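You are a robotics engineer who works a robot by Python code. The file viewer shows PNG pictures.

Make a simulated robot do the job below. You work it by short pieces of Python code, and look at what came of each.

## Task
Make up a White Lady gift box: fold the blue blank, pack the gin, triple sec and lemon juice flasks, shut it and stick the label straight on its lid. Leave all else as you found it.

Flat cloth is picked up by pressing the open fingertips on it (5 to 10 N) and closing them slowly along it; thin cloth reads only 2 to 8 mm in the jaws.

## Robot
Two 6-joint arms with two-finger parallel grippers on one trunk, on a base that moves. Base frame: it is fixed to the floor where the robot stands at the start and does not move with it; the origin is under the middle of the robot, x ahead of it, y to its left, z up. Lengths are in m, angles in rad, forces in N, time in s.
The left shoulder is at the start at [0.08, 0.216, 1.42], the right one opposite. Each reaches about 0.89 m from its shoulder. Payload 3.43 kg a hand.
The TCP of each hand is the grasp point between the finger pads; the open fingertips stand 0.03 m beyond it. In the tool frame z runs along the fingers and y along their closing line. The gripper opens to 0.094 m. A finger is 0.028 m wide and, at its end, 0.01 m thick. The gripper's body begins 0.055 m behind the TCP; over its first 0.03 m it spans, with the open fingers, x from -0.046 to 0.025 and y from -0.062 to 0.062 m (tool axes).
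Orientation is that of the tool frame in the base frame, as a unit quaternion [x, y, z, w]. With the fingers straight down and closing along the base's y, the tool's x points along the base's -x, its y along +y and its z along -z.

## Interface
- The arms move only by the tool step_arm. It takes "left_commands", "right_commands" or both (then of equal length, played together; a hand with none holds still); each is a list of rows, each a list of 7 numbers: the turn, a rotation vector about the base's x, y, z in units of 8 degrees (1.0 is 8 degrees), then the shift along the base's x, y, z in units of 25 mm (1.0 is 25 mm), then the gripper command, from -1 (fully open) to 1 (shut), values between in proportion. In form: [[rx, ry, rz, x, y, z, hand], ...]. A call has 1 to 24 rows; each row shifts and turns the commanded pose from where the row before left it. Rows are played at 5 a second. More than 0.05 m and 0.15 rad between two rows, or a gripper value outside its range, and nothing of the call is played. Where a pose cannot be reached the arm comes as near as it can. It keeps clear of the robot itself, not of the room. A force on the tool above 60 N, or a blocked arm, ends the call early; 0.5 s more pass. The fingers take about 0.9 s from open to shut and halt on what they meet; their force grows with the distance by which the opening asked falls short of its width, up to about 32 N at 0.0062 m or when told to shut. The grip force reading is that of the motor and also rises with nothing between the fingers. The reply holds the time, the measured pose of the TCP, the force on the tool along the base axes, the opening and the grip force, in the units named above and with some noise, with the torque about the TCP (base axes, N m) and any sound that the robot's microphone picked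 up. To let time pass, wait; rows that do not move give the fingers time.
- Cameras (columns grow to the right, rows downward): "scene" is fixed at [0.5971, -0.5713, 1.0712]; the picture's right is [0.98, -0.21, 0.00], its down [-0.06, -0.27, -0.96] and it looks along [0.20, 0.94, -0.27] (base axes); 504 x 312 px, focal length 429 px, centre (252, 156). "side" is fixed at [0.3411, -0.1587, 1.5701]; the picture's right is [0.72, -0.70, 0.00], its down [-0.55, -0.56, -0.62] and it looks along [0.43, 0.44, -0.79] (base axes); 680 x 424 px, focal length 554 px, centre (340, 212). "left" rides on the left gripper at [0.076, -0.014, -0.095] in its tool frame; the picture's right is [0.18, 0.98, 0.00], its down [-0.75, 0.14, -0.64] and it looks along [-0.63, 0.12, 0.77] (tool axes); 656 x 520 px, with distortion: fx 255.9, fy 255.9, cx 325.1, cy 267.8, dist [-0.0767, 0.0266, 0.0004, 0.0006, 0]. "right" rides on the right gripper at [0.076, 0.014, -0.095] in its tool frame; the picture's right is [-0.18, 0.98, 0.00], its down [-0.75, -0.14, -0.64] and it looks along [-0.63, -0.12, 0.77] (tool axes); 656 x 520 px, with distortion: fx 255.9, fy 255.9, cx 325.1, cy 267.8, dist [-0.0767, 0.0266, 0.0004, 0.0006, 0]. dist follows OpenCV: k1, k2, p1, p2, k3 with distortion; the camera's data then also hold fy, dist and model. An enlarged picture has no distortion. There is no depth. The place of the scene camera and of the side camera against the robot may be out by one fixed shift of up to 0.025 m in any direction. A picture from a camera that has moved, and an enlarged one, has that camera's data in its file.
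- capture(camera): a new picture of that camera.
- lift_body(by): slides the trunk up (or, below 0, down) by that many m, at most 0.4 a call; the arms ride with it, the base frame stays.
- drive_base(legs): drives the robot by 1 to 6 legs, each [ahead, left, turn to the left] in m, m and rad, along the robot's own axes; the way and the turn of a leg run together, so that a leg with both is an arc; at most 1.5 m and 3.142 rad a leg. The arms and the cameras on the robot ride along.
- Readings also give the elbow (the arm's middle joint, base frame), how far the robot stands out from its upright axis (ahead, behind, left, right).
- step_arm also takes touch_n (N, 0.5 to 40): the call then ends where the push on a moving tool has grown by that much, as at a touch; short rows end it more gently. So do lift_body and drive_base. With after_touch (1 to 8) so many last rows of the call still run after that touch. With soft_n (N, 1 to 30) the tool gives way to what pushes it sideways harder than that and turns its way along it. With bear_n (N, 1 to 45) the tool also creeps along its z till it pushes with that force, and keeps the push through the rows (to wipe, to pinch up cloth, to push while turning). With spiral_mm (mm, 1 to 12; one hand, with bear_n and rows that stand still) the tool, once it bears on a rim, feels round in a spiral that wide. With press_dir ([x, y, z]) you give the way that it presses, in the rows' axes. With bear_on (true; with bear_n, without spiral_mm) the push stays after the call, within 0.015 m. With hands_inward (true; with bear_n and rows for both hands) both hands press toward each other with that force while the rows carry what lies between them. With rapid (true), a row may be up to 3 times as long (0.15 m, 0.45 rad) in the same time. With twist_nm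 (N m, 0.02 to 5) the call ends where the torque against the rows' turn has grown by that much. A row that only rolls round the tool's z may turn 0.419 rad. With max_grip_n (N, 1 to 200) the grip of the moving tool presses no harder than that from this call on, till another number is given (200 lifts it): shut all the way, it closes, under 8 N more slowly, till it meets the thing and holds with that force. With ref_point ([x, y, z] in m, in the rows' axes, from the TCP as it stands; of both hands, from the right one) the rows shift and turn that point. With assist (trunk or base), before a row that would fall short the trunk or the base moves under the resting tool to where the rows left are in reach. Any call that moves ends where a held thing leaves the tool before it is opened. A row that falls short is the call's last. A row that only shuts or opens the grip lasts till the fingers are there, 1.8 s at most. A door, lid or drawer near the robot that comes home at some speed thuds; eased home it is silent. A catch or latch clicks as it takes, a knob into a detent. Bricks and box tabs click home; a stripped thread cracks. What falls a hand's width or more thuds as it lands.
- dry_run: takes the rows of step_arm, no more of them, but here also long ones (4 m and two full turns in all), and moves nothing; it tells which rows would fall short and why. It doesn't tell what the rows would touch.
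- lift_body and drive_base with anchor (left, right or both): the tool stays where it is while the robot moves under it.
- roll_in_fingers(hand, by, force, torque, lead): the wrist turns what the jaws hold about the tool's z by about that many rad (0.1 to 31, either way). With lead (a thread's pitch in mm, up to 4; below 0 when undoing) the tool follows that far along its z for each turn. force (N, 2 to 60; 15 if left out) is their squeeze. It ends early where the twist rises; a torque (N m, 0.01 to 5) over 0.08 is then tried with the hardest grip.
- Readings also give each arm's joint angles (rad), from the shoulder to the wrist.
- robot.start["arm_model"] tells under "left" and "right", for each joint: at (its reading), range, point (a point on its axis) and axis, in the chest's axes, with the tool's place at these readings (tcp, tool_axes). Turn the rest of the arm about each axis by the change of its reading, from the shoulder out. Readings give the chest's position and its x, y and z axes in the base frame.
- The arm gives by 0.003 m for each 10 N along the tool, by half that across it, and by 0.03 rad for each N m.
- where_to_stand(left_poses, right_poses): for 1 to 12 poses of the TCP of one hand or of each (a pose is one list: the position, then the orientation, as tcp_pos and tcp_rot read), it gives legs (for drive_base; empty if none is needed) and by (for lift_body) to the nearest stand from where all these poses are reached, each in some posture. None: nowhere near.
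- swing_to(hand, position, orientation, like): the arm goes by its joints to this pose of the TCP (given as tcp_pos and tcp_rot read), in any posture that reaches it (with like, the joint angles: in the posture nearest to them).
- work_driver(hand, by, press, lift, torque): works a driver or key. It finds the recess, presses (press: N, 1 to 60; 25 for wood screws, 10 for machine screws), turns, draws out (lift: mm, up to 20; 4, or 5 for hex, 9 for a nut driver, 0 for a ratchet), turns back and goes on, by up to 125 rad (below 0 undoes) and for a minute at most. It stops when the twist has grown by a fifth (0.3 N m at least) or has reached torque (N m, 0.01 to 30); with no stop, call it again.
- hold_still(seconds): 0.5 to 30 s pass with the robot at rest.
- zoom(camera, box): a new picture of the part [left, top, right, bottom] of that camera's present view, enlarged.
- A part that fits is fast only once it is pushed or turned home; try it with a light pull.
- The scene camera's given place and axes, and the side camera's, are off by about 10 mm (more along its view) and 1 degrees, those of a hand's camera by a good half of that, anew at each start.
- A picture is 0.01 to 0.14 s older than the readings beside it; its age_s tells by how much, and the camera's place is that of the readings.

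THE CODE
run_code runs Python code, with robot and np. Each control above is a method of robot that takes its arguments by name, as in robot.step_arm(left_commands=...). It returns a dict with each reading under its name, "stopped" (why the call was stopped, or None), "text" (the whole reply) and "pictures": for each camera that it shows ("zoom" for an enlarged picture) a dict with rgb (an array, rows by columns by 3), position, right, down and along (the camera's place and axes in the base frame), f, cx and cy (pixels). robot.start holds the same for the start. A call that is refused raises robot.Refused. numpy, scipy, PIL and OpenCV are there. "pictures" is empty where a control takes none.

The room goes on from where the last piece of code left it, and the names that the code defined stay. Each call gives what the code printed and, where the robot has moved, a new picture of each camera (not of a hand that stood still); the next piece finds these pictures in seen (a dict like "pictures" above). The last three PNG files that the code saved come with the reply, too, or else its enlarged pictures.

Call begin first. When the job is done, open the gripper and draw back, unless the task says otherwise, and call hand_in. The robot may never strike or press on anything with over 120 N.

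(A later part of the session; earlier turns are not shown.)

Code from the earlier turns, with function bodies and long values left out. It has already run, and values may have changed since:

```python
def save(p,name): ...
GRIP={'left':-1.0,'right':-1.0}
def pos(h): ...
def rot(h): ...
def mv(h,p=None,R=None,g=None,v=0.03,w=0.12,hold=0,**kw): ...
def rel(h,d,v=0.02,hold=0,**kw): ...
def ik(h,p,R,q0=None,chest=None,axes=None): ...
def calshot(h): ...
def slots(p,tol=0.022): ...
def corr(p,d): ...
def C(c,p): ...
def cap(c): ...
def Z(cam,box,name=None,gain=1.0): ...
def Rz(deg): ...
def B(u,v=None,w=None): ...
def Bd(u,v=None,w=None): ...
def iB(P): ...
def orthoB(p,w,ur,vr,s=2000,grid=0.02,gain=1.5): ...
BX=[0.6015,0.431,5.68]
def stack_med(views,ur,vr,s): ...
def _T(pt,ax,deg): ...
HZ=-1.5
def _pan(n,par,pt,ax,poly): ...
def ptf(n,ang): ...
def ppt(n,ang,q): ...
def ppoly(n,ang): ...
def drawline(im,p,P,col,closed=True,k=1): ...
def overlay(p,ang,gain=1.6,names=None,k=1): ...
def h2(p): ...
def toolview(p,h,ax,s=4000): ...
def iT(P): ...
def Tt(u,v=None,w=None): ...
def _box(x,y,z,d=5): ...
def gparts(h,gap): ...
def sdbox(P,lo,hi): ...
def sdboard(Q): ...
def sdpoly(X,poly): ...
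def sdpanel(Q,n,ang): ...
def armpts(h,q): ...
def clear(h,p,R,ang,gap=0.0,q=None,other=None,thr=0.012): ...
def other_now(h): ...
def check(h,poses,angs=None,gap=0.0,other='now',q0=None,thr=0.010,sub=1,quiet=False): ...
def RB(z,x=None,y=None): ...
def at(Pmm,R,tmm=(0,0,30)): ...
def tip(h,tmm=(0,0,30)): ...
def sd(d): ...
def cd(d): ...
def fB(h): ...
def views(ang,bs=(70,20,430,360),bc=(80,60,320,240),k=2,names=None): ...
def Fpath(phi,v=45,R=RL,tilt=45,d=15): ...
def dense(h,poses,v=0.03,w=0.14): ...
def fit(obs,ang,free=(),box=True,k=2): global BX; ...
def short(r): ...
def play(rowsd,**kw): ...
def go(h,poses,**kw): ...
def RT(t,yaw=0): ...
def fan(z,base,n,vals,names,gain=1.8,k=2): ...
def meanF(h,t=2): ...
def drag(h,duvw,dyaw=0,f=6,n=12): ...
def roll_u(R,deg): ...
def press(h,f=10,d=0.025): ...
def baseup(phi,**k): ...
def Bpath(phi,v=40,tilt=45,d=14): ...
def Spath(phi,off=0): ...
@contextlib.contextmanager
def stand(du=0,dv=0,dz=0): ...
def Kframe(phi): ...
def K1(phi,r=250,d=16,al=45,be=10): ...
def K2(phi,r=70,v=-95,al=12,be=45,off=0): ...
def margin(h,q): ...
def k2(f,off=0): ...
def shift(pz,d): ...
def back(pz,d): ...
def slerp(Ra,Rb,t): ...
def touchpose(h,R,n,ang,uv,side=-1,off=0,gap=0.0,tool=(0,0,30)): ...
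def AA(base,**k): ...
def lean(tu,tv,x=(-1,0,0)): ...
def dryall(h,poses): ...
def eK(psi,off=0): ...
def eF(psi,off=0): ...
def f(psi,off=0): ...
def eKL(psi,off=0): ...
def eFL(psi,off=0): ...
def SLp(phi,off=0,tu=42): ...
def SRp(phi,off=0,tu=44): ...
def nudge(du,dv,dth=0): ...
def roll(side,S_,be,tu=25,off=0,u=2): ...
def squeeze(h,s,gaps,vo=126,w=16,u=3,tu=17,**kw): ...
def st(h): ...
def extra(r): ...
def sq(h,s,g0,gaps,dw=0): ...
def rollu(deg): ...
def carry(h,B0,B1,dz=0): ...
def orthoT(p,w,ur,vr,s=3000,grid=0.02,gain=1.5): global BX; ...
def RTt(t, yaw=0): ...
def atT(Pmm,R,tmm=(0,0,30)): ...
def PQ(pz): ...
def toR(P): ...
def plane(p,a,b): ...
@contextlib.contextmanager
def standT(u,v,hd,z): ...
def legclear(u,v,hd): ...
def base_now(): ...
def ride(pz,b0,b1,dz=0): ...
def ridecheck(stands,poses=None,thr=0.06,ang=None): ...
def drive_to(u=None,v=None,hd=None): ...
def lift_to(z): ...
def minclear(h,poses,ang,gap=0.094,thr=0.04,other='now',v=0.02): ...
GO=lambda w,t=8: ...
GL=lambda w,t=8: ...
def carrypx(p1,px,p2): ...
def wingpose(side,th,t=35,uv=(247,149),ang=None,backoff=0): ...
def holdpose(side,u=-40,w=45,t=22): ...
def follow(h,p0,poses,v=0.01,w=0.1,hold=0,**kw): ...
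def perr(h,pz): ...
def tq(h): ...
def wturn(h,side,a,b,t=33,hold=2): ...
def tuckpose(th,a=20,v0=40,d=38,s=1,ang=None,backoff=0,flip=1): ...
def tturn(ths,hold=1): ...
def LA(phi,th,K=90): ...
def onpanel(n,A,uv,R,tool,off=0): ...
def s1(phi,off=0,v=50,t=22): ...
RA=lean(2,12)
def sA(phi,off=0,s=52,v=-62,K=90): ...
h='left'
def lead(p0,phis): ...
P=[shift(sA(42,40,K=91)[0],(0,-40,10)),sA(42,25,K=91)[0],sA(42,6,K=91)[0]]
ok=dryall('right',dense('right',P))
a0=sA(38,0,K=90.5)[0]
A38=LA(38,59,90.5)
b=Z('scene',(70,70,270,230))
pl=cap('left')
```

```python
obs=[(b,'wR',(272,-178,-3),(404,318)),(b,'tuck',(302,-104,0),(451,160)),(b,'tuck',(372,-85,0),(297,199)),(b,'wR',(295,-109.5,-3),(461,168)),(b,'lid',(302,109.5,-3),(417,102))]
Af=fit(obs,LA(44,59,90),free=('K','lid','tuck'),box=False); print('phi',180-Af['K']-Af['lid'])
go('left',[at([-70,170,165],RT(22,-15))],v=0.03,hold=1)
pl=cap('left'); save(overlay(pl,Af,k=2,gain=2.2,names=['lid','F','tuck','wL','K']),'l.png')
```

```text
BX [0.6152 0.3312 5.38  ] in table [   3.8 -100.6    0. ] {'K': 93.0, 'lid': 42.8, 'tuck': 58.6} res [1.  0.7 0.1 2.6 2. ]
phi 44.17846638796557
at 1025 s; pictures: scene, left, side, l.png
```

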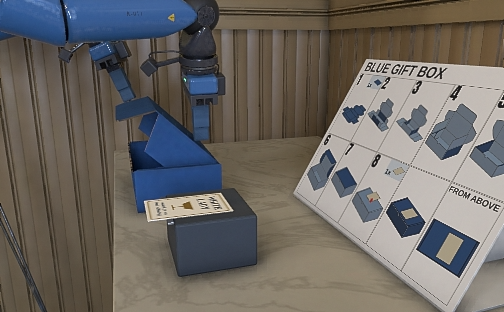

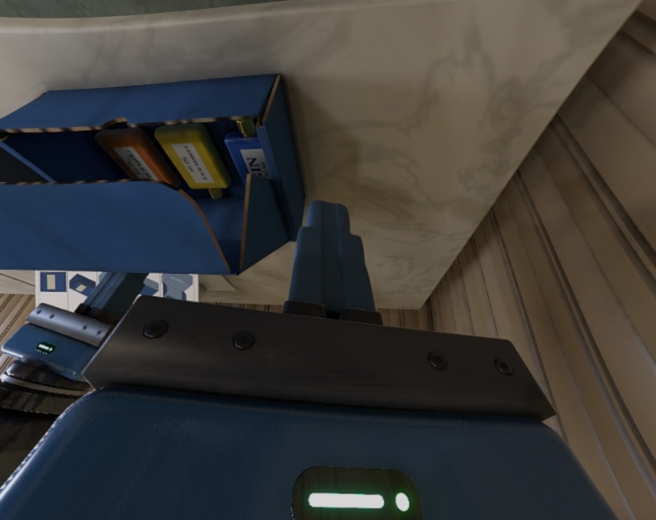

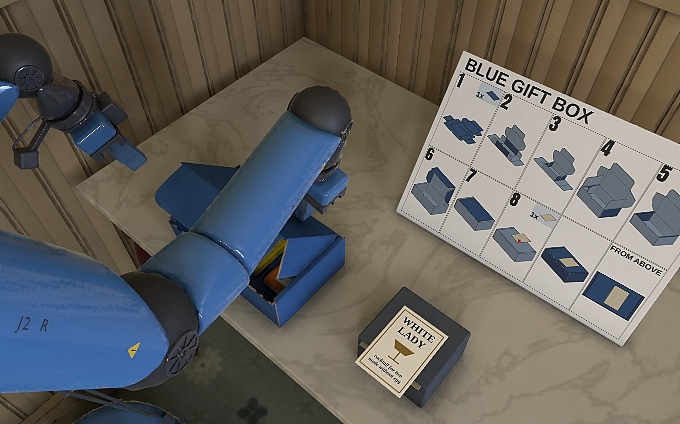

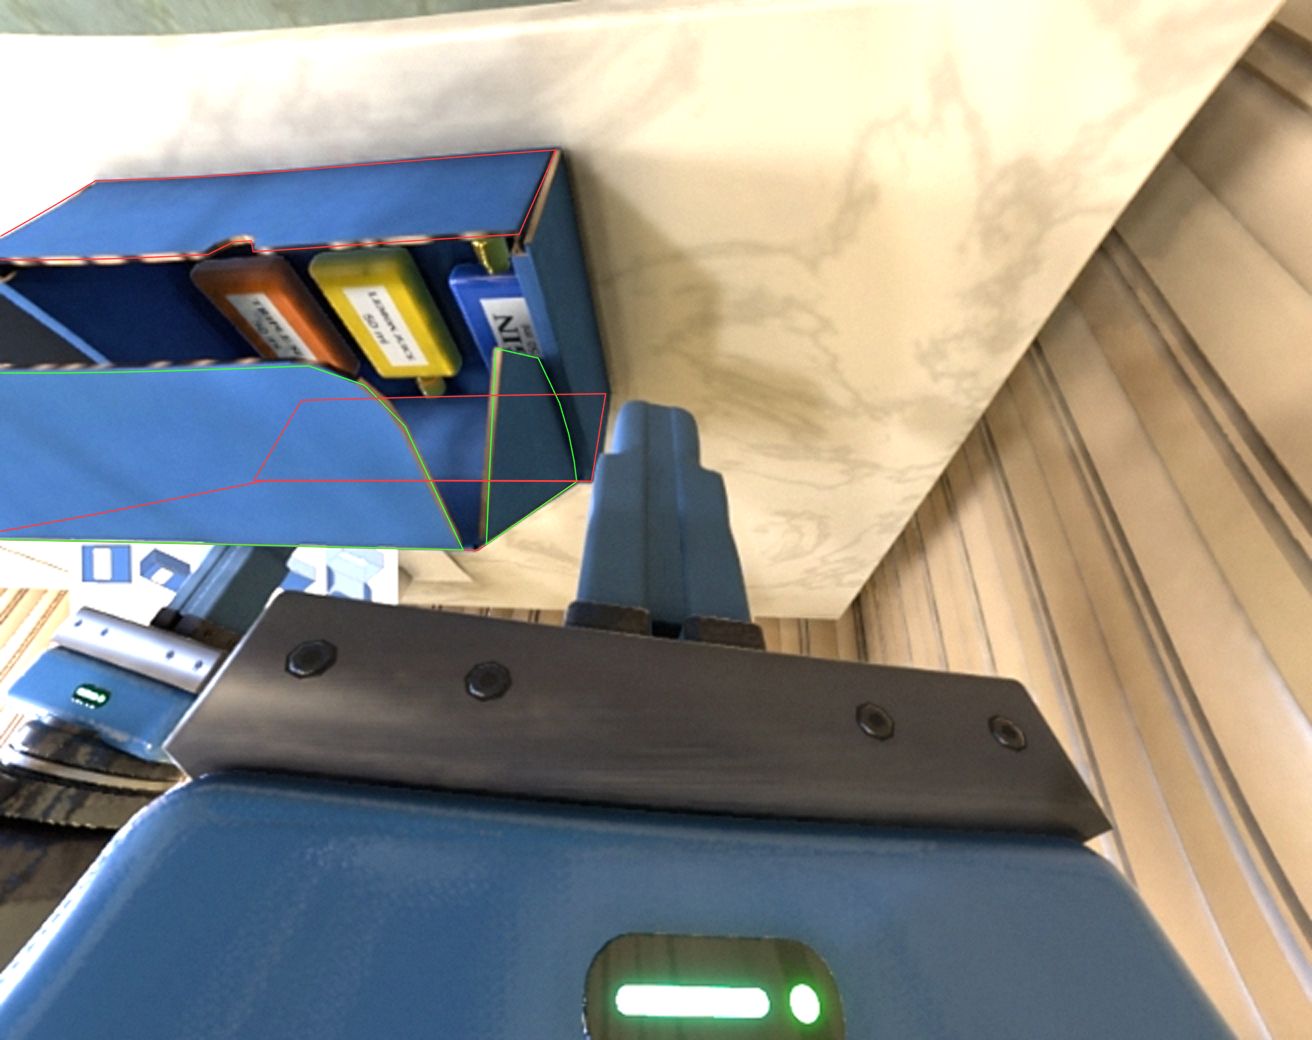

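```python
KK=92.5
def pA(phi): return sA(phi,0,K=KK)[0]
def pB(phi,th,d,off=0,v=55): return onpanel('tuck',LA(phi,th,KK),(302+d,v),RT(22),(-13.5,0,29.5),off)
r=follow('right',pA(44.2),[pA(p) for p in (42,40,38,36)],v=0.002,hold=2); st('right')
P=[at([-130,100,165],RT(22)),pB(36,59,60,18),pB(36,59,60,5)]
o=minclear('left',P,LA(36,59,KK),gap=0.0,thr=0.03)
seqB=[(36,59,60),(36,70,58),(36,80,56),(36,90,54),(36,100,52),(30,100,48),(24,100,42)]
check('left',[pB(*s) for s in seqB],[LA(s[0],s[1],KK) for s in seqB],thr=0.02)
ok=dryall('left',dense('left',P+[pB(*s) for s in seqB])); assert ok
go('left',P,v=0.02,hold=2); print(perr('left',P[-1]))
b=Z('scene',(80,80,250,220)); save(overlay(b,LA(36,59,KK),k=2,names=['K','lid','tuck','wR','F']),'o1.png')
```

```text
gap 0.0003 gf 22.6 [ 49.  -60.  108.6] [1.9 0.5 2.9] other [0.3 0.1 0.7] []
maxerr 0.0000 {'fing:tuck': (4, 8)}
0 B [-126.   55.  166.] err 0.000 [-0.68 -0.27  2.02 -0.24 -1.45  0.67] {'fing:tuck': -1}
1 B [-119.   55.  156.] err 0.000 [-0.67 -0.25  1.98 -0.23 -1.42  0.66] {'fing:tuck': -1}
2 B [-112.   55.  150.] err 0.000 [-0.65 -0.24  1.94 -0.23 -1.39  0.65] {'fing:tuck': -1}
3 B [-103.   55.  144.] err 0.000 [-0.63 -0.22  1.91 -0.23 -1.38  0.63] {'fing:tuck': -1}
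4 B [-95.  55. 141.] err 0.000 [-0.61 -0.2   1.88 -0.22 -1.36  0.62] {'fing:tuck': -1}
5 B [-97.  55. 129.] err 0.000 [-0.62 -0.21  1.85 -0.22 -1.33  0.63] {'fing:tuck': -1}
6 B [-98.  55. 120.] err 0.000 [-0.62 -0.21  1.82 -0.23 -1.3   0.64] {'fing:F': 15, 'fing:tuck': -1}
every row is in reach
(array([-0.2, -1.9, -1.1]), array([-0.1, -0.2,  0.1]))
at 1028 s; pictures: scene, right, left, side, o1.png
```

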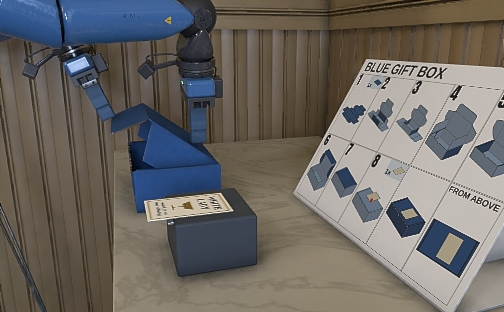

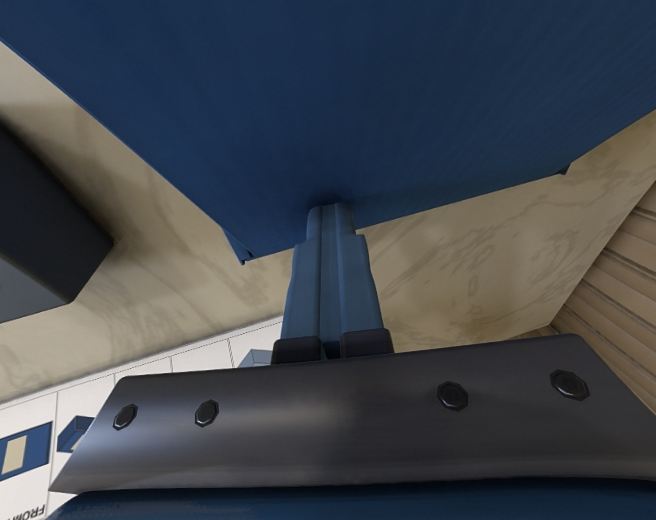

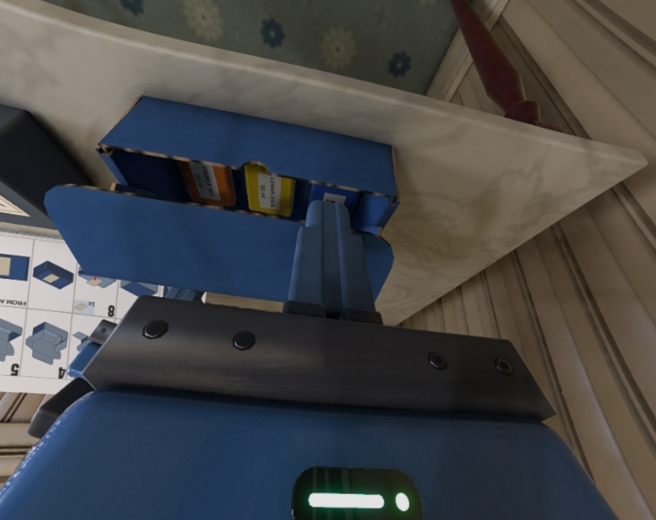

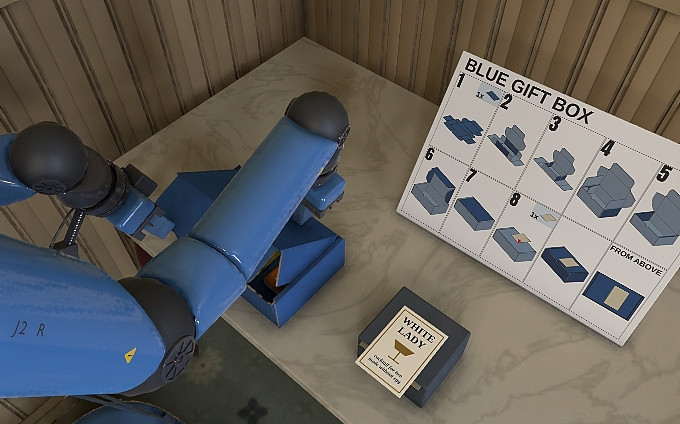

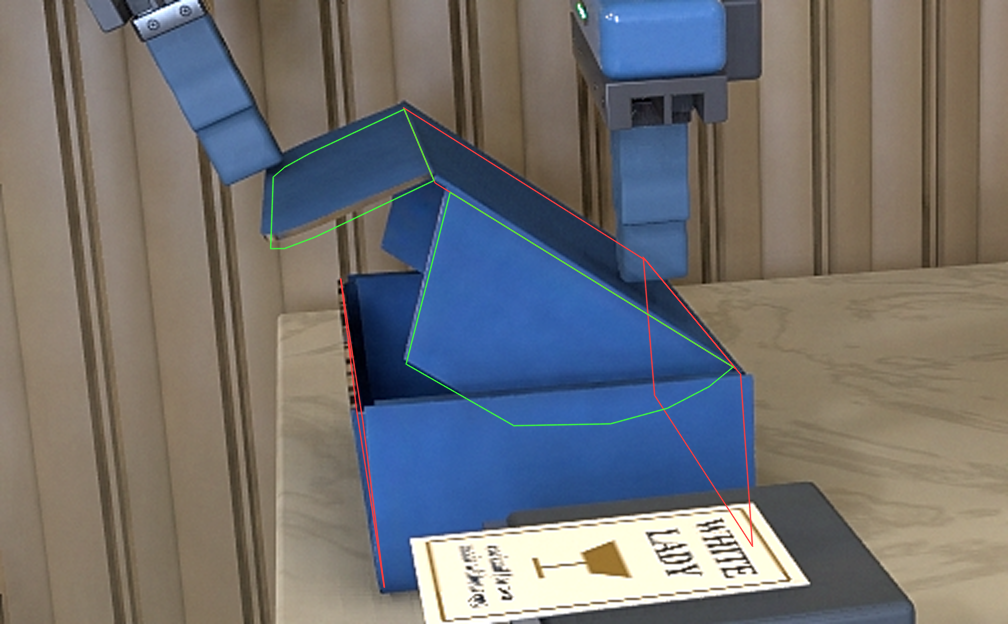

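```python
r=follow('left',pB(36,59,60,5),[pB(*s) for s in seqB[:5]],v=0.005,hold=1); st('left'); print(perr('left',pB(*seqB[4])))
b=Z('scene',(100,100,200,190)); save(overlay(b,LA(36,100,KK),k=2,names=['K','lid','tuck','wR','F']),'o1.png')
z=Z('left',(70,70,250,250),'z1.png',gain=2)
```

```text
gap 0.0001 gf 21.8 [-85.   53.9 113.8] [-2.2  1.   1.2] other [0.7 0.5 1.5] []
(array([-1.5, -1.1,  0.6]), array([ 0. , -0.2, -0.1]))
at 1031 s; pictures: scene, left, side, o1.png, z1.png
```

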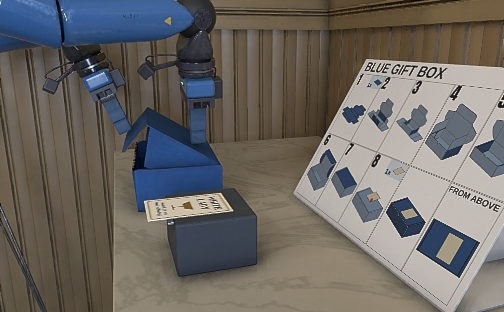

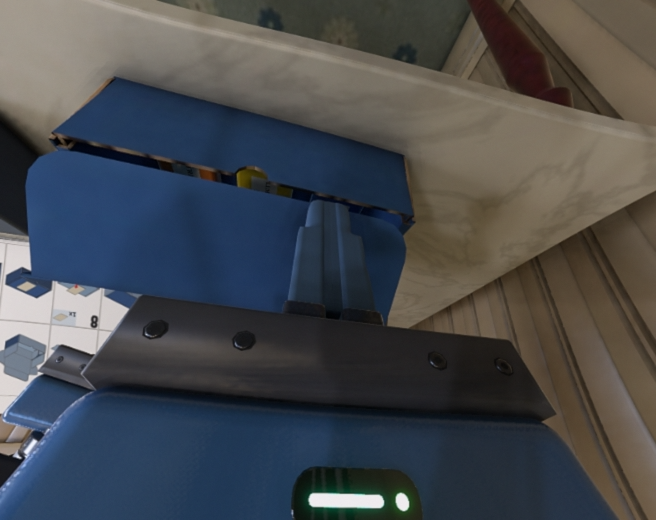

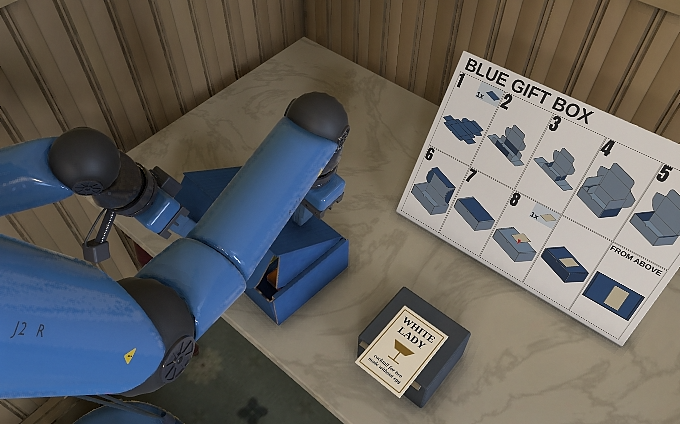

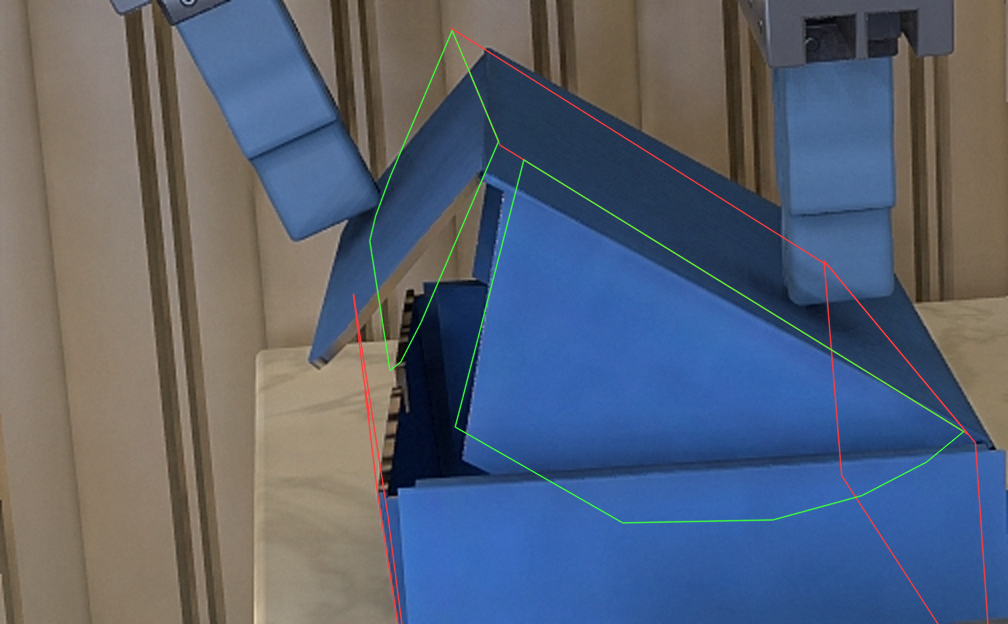

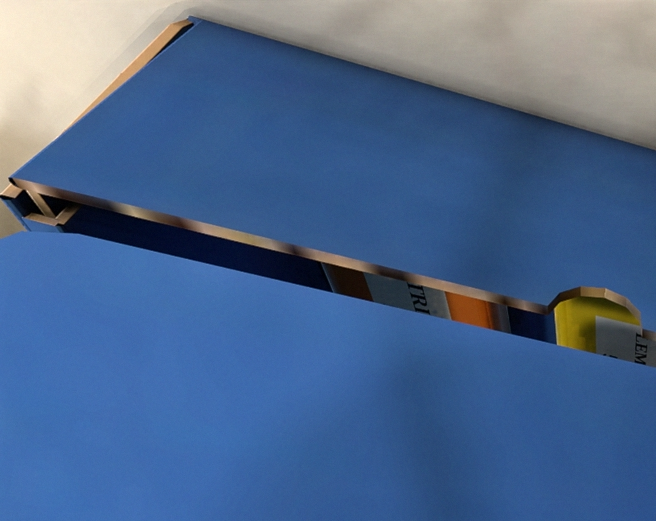

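```python
Bsave=list(BX); nudge(9,0,-4.5)
A1=LA(33,80,KK)
a,b=views(A1,bs=(160,150,380,350),bc=(100,95,240,225),names=['K','lid','tuck','wR','F','SR'])
pl=cap('left'); save(overlay(pl,A1,k=2,gain=2,names=['lid','F','tuck','SL','SR']),'l.png')
```

```text
at 1031 s; pictures: o0.png, o1.png, l.png
```

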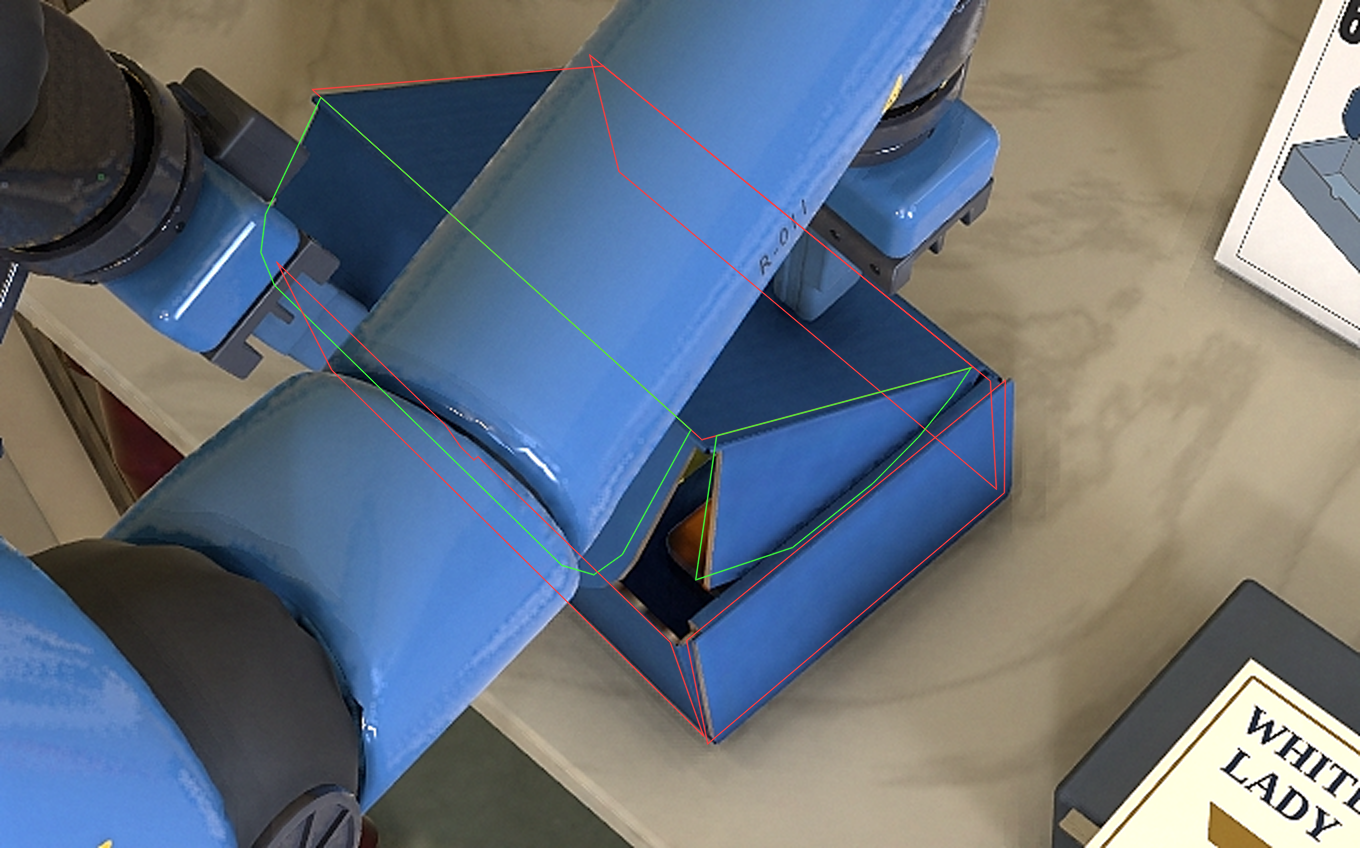

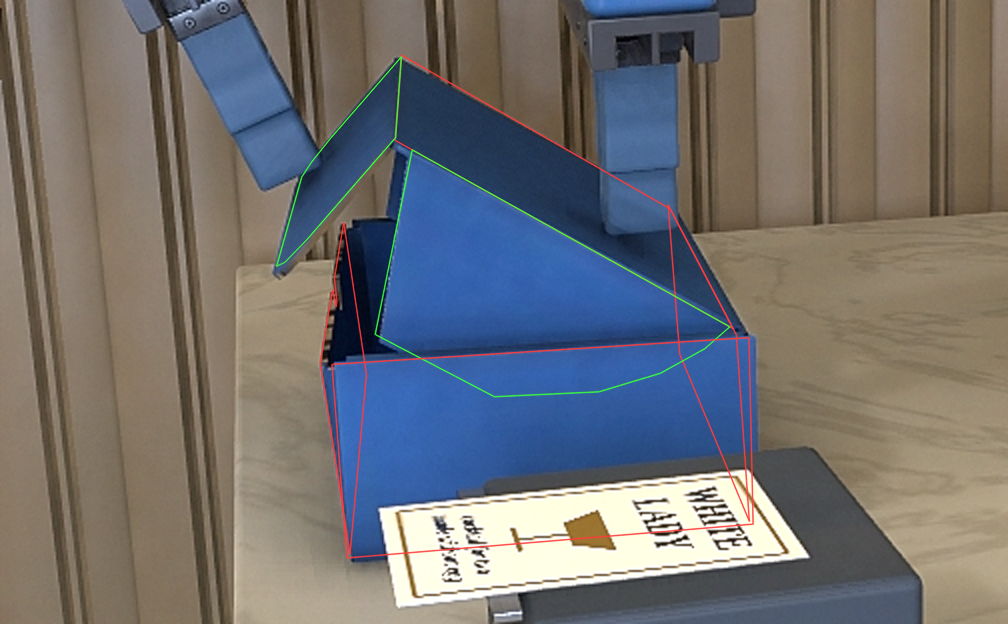

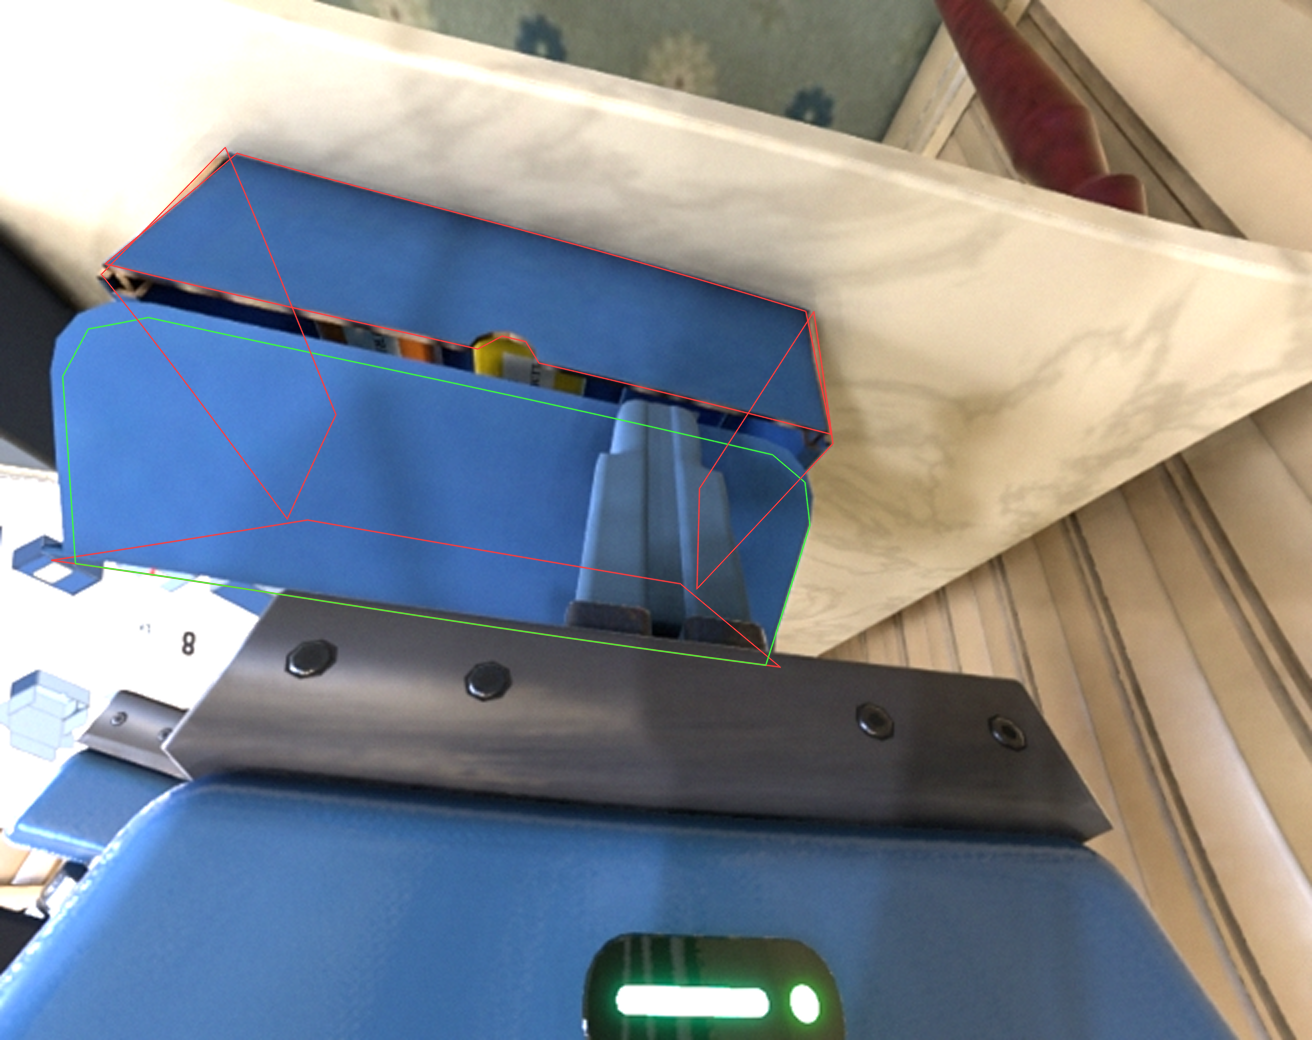

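```python
nudge(1,-1.5)
_pan('tuck','lid',(302,0,HZ),(0,-1,0),[(302,-104),(302,104),(355,104),(368.5,98),(374.5,85),(374.5,-85),(368.5,-98),(355,-104)])
rel('right',Bd([0.005,0,0.008]),v=0.0015,hold=1); st('left')
b=Z('scene',(100,95,240,225)); save(overlay(b,A1,k=2,names=['K','lid','tuck','wR','F']),'o1.png')
RS=lean(0,0)
P=[at([100,-50,130],RA),at([112,30,125],RS),at([112,30,50],RS),at([96,30,50],RS)]
o=minclear('right',P,A1,gap=0.094,thr=0.035); ok=dryall('right',dense('right',P)); print(tip('left'))
```

```text
gap 0.0001 gf 21.8 [-98.7  47.8 113.9] [-1.9  0.4  1.3] other [-0.3  0.  -0.7] []
maxerr 0.0188 {'fing:K': (4, 12), 'fing:lid': (7, 12), 'fing:eKR': (34, 0), 'fing:wR': (15, 0), 'fing:SR': (33, 0), 'fing:TR': (28, 0), 'fing:IR': (31, 0), 'fing:wL': (21, 12), 'fing:IL': (22, 12), 'fing:TL': (25, 12), 'fing:eKL': (29, 12), 'fing:SL': (31, 12), 'cam:lid': (30, 12)}
right hand would fall short: row 7, 8 (row 7: the arm is stretched; short by 0.016 m and 0.0 rad; the last pose is in reach with the trunk moved by -0.15 m; with assist the robot looks for a place from which the rows are in reach)
[-98.7273  47.8242 113.9169]
at 1033 s; pictures: scene, right, side, o1.png
```

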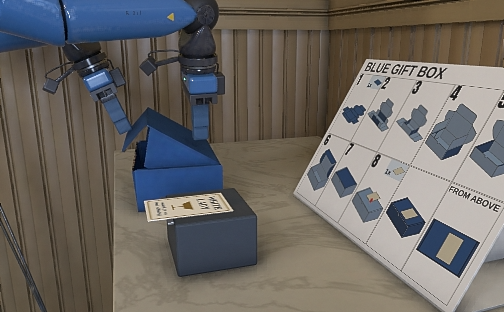

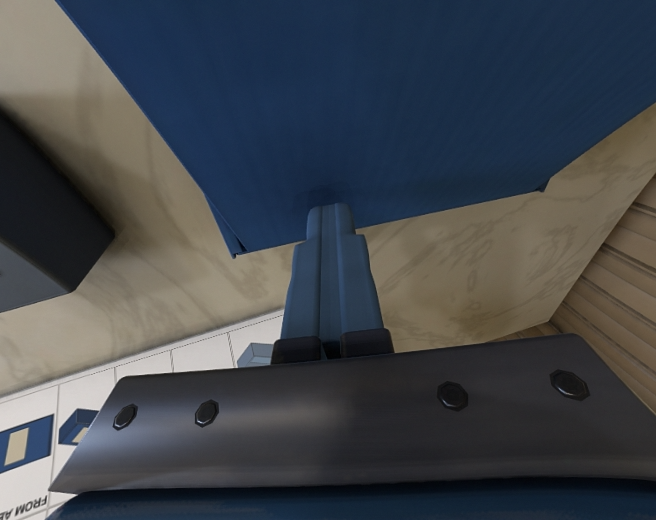

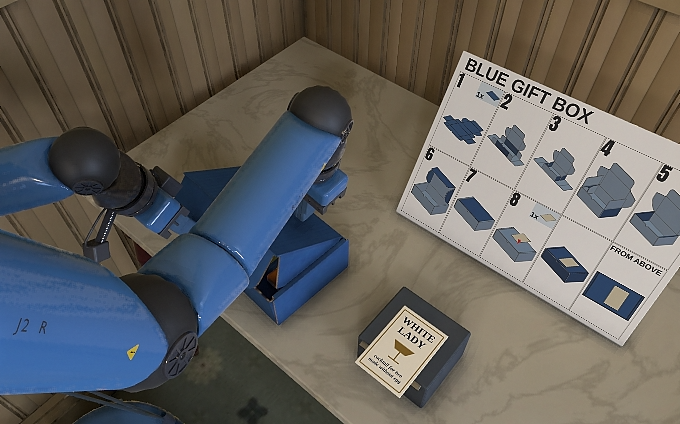

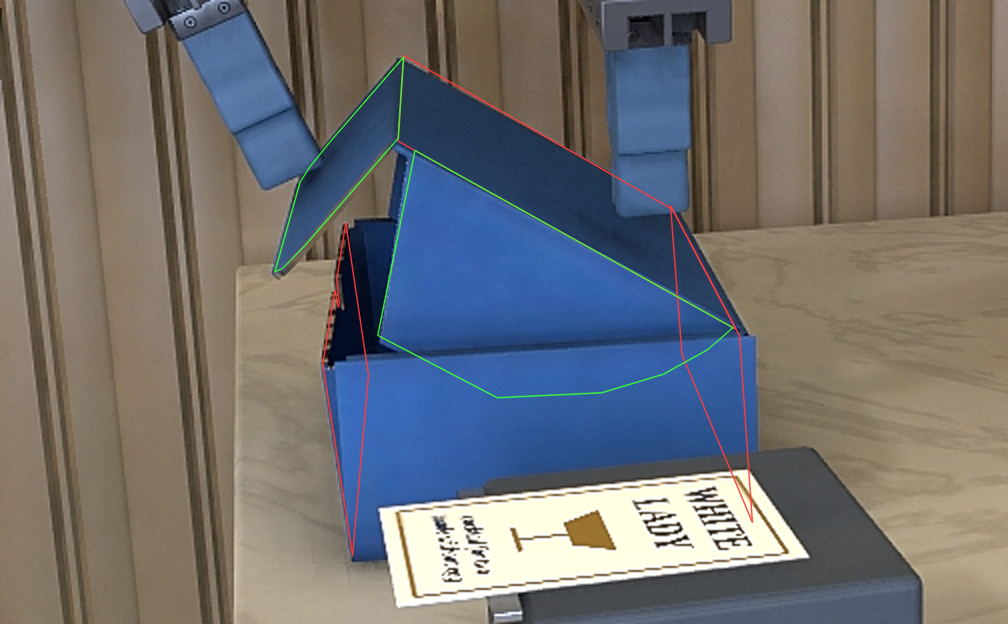

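```python
RS=lean(0,12)
P=[at([100,-50,130],RA),at([108,14,125],RS),at([108,14,56],RS),at([94,14,56],RS)]
o=minclear('right',P,A1,gap=0.094,thr=0.035); ok=dryall('right',dense('right',P))
check('right',P,A1,gap=0.094,thr=0.035)
```

```text
maxerr 0.0000 {'fing:K': (2, 11), 'fing:lid': (5, 11), 'fing:eKR': (34, 0), 'fing:wR': (15, 0), 'fing:SR': (33, 0), 'fing:TR': (28, 0), 'fing:IR': (31, 0), 'cam:lid': (31, 11)}
every row is in reach
0 B [ 99. -56. 159.] err 0.000 [-0.21  0.45  1.14  0.2  -1.52  0.21] {}
1 B [108.   8. 154.] err 0.000 [-0.31  0.58  0.92  0.2  -1.42  0.38] {}
2 B [108.   8.  85.] err 0.000 [-0.31  0.75  0.37  0.22 -1.05  0.29] {'fing:K': 16, 'fing:lid': 19}
3 B [94.  8. 85.] err 0.000 [-0.32  0.63  0.6   0.21 -1.15  0.33] {'fing:K': 2, 'fing:lid': 5, 'cam:lid': 31}
at 1033 s; pictures: scene, side
```

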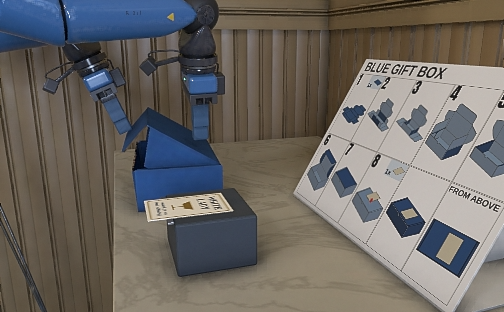

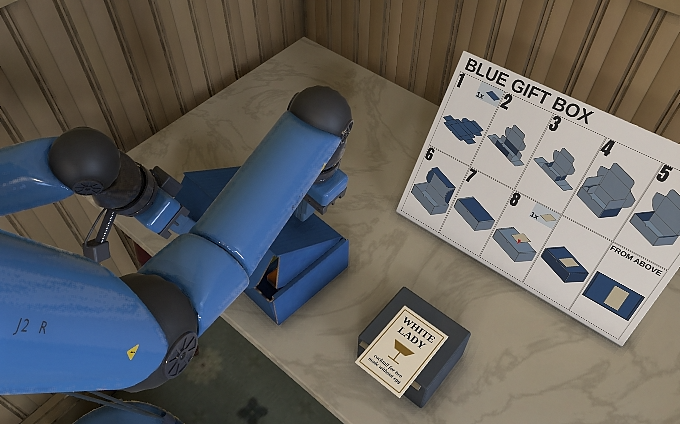

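```python
go('right',P[:1],v=0.015); GRIP['right']=-1
go('right',[P[1],at([105,14,90],RS),at([104,14,54],RS)],v=0.015,hold=2); st('right')
mv('right',*at([93,14,53],RS),v=0.002,hold=2); st('right')
b=Z('scene',(100,95,240,225)); save(overlay(b,A1,k=2,names=['K','lid','tuck','wR','F']),'o1.png')
```

```text
gap 0.0934 gf 0.0 [105.   16.   53.9] [-0.9  0.1  0. ] other [-1.5  0.3  1.4] []
gap 0.0933 gf 0.1 [93.3 11.9 53.7] [ 3.1  0.1 -0.1] other [-1.8  0.2  1.3] []
at 1039 s; pictures: scene, right, side, o1.png
```

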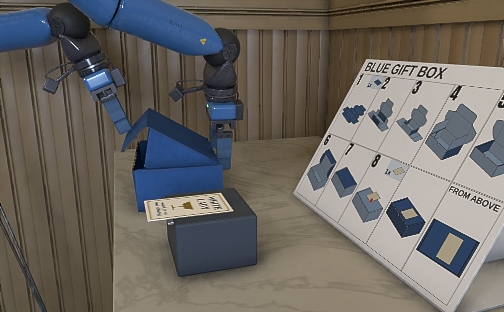

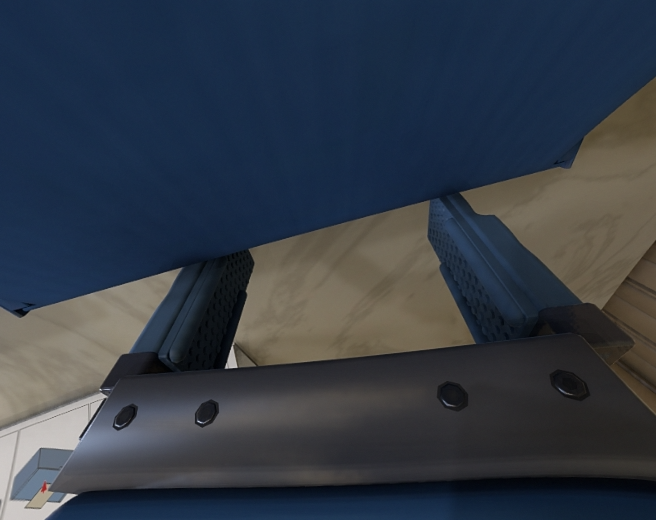

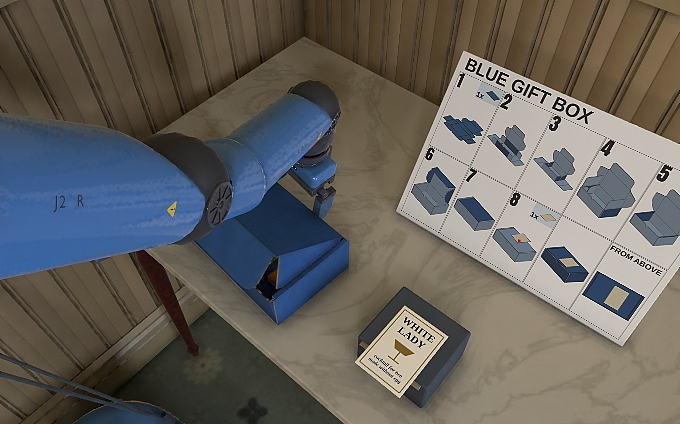

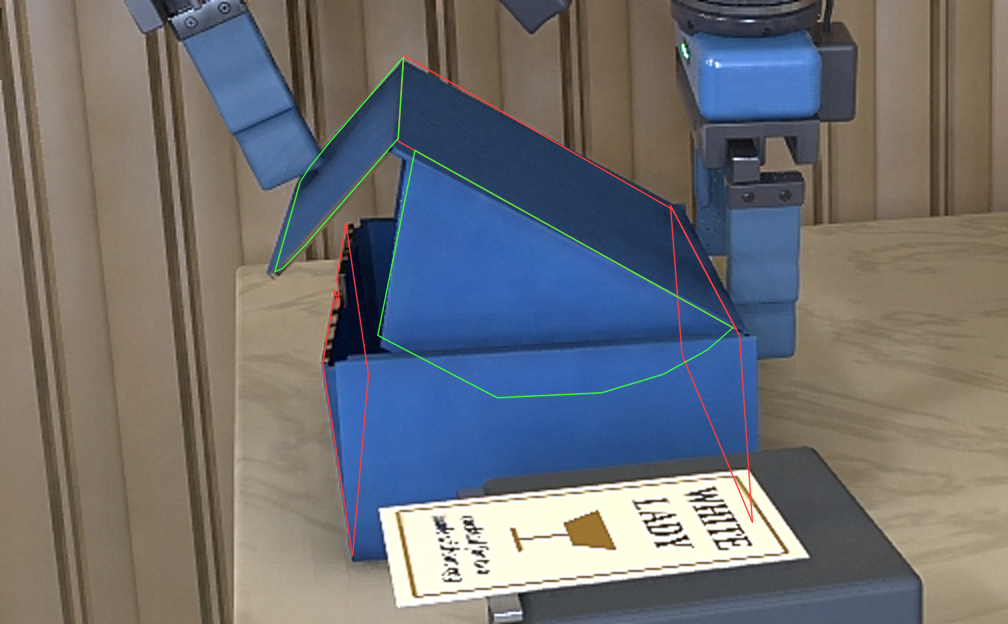

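```python
A1=LA(32.7,80,KK)
c=iB(pos('left')+rot('left').apply([-0.0135,0,0.0295])); M=ptf('tuck',A1); L_=(c-M[:3,3])@M[:3,:3]*1000; print('contact on tuck',L_)
def cB(phi,th,K=KK): 
    return ppt('tuck',LA(phi,th,K),L_/1000)
def moveB(s0,ss,v=0.004,hold=1):
    p0=(B(cB(*s0)),rot('left')); return follow('left',p0,[(B(cB(*s)),p0[1]) for s in ss],v=v,hold=hold)
print([(cB(*s)*1000).round(1) for s in ((32.7,80),(32.7,101),(29,101),(24.5,101))])
r=moveB((32.7,80),[(32.7,87),(32.7,94),(32.5,101),(30.5,101)]); st('left')
b=Z('scene',(110,110,190,180)); save(overlay(b,LA(30.5,101,KK),k=2,names=['lid','tuck','wR','F']),'o1.png')
z=Z('left',(20,110,160,220),'z1.png',gain=2)
```

```text
contact on tuck [354.1092  48.8456  -0.7565]
[array([-86.4,  48.8, 119.3]), array([-70.5,  48.8, 109. ]), array([-72.2,  48.8,  99.6]), array([-73.5,  48.8,  88.1])]
gap 0.0001 gf 21.7 [-84.2  46.5  99.1] [-3.2  0.1  1.5] other [2.2 0.7 0.8] []
at 1041 s; pictures: scene, left, side, o1.png, z1.png
```

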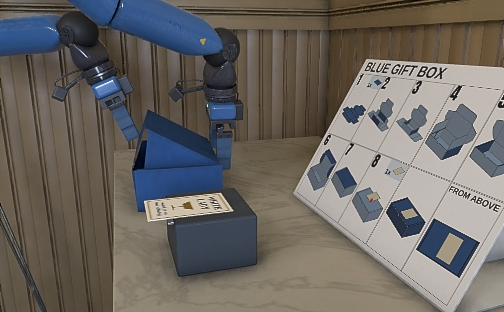

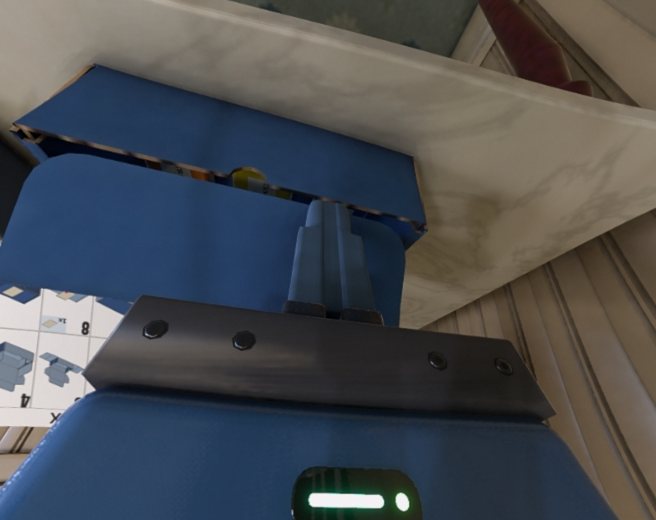

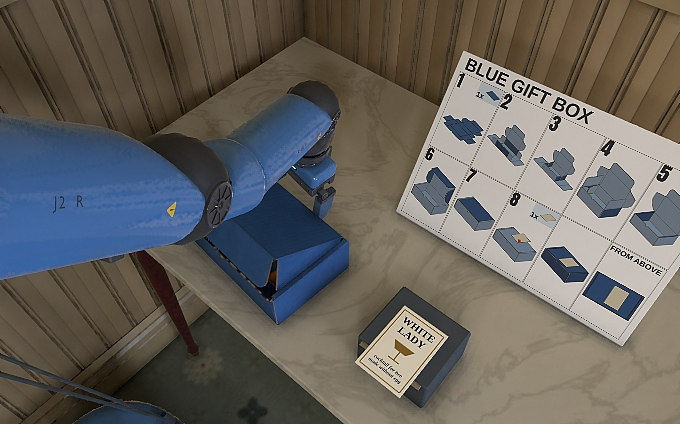

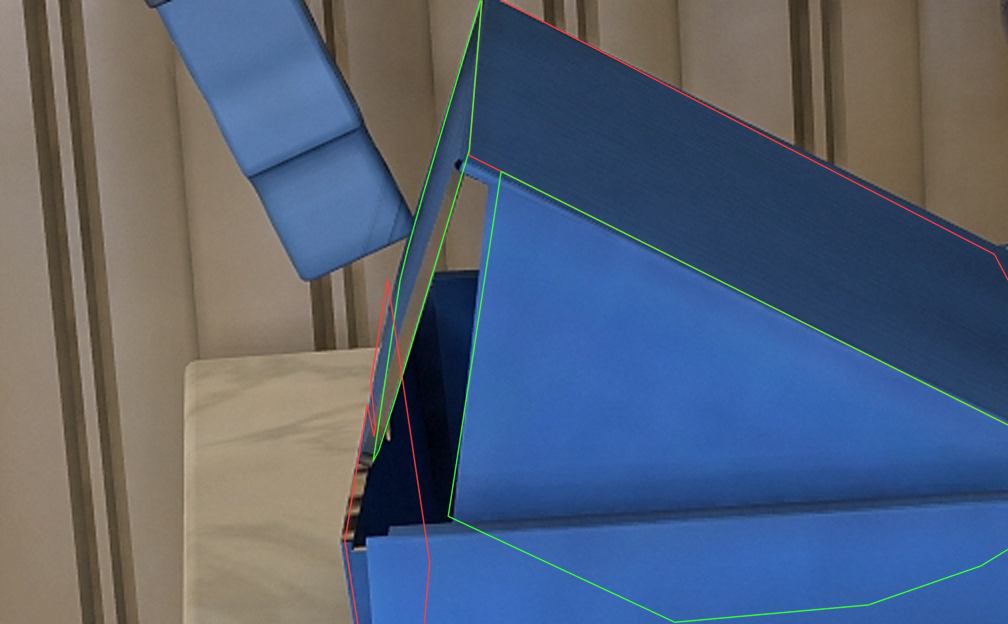

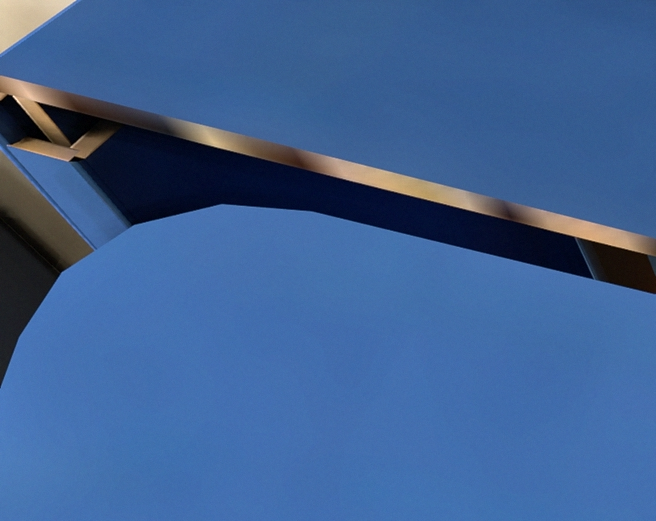

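```python
r=moveB((30.5,101),[(30.3,104),(28,104),(26,103.5),(24,103)],v=0.003,hold=1); st('left')
b=Z('scene',(110,110,190,180)); save(overlay(b,LA(24,103,KK),k=2,names=['lid','tuck','wR','F']),'o1.png')
z=Z('left',(0,90,200,250),'z1.png',gain=2)
```

```text
gap 0.0001 gf 22.4 [-84.7  45.9  79.8] [-1.8 -0.3  1.4] other [3.  0.1 0.8] []
at 1042 s; pictures: scene, left, side, o1.png, z1.png
```

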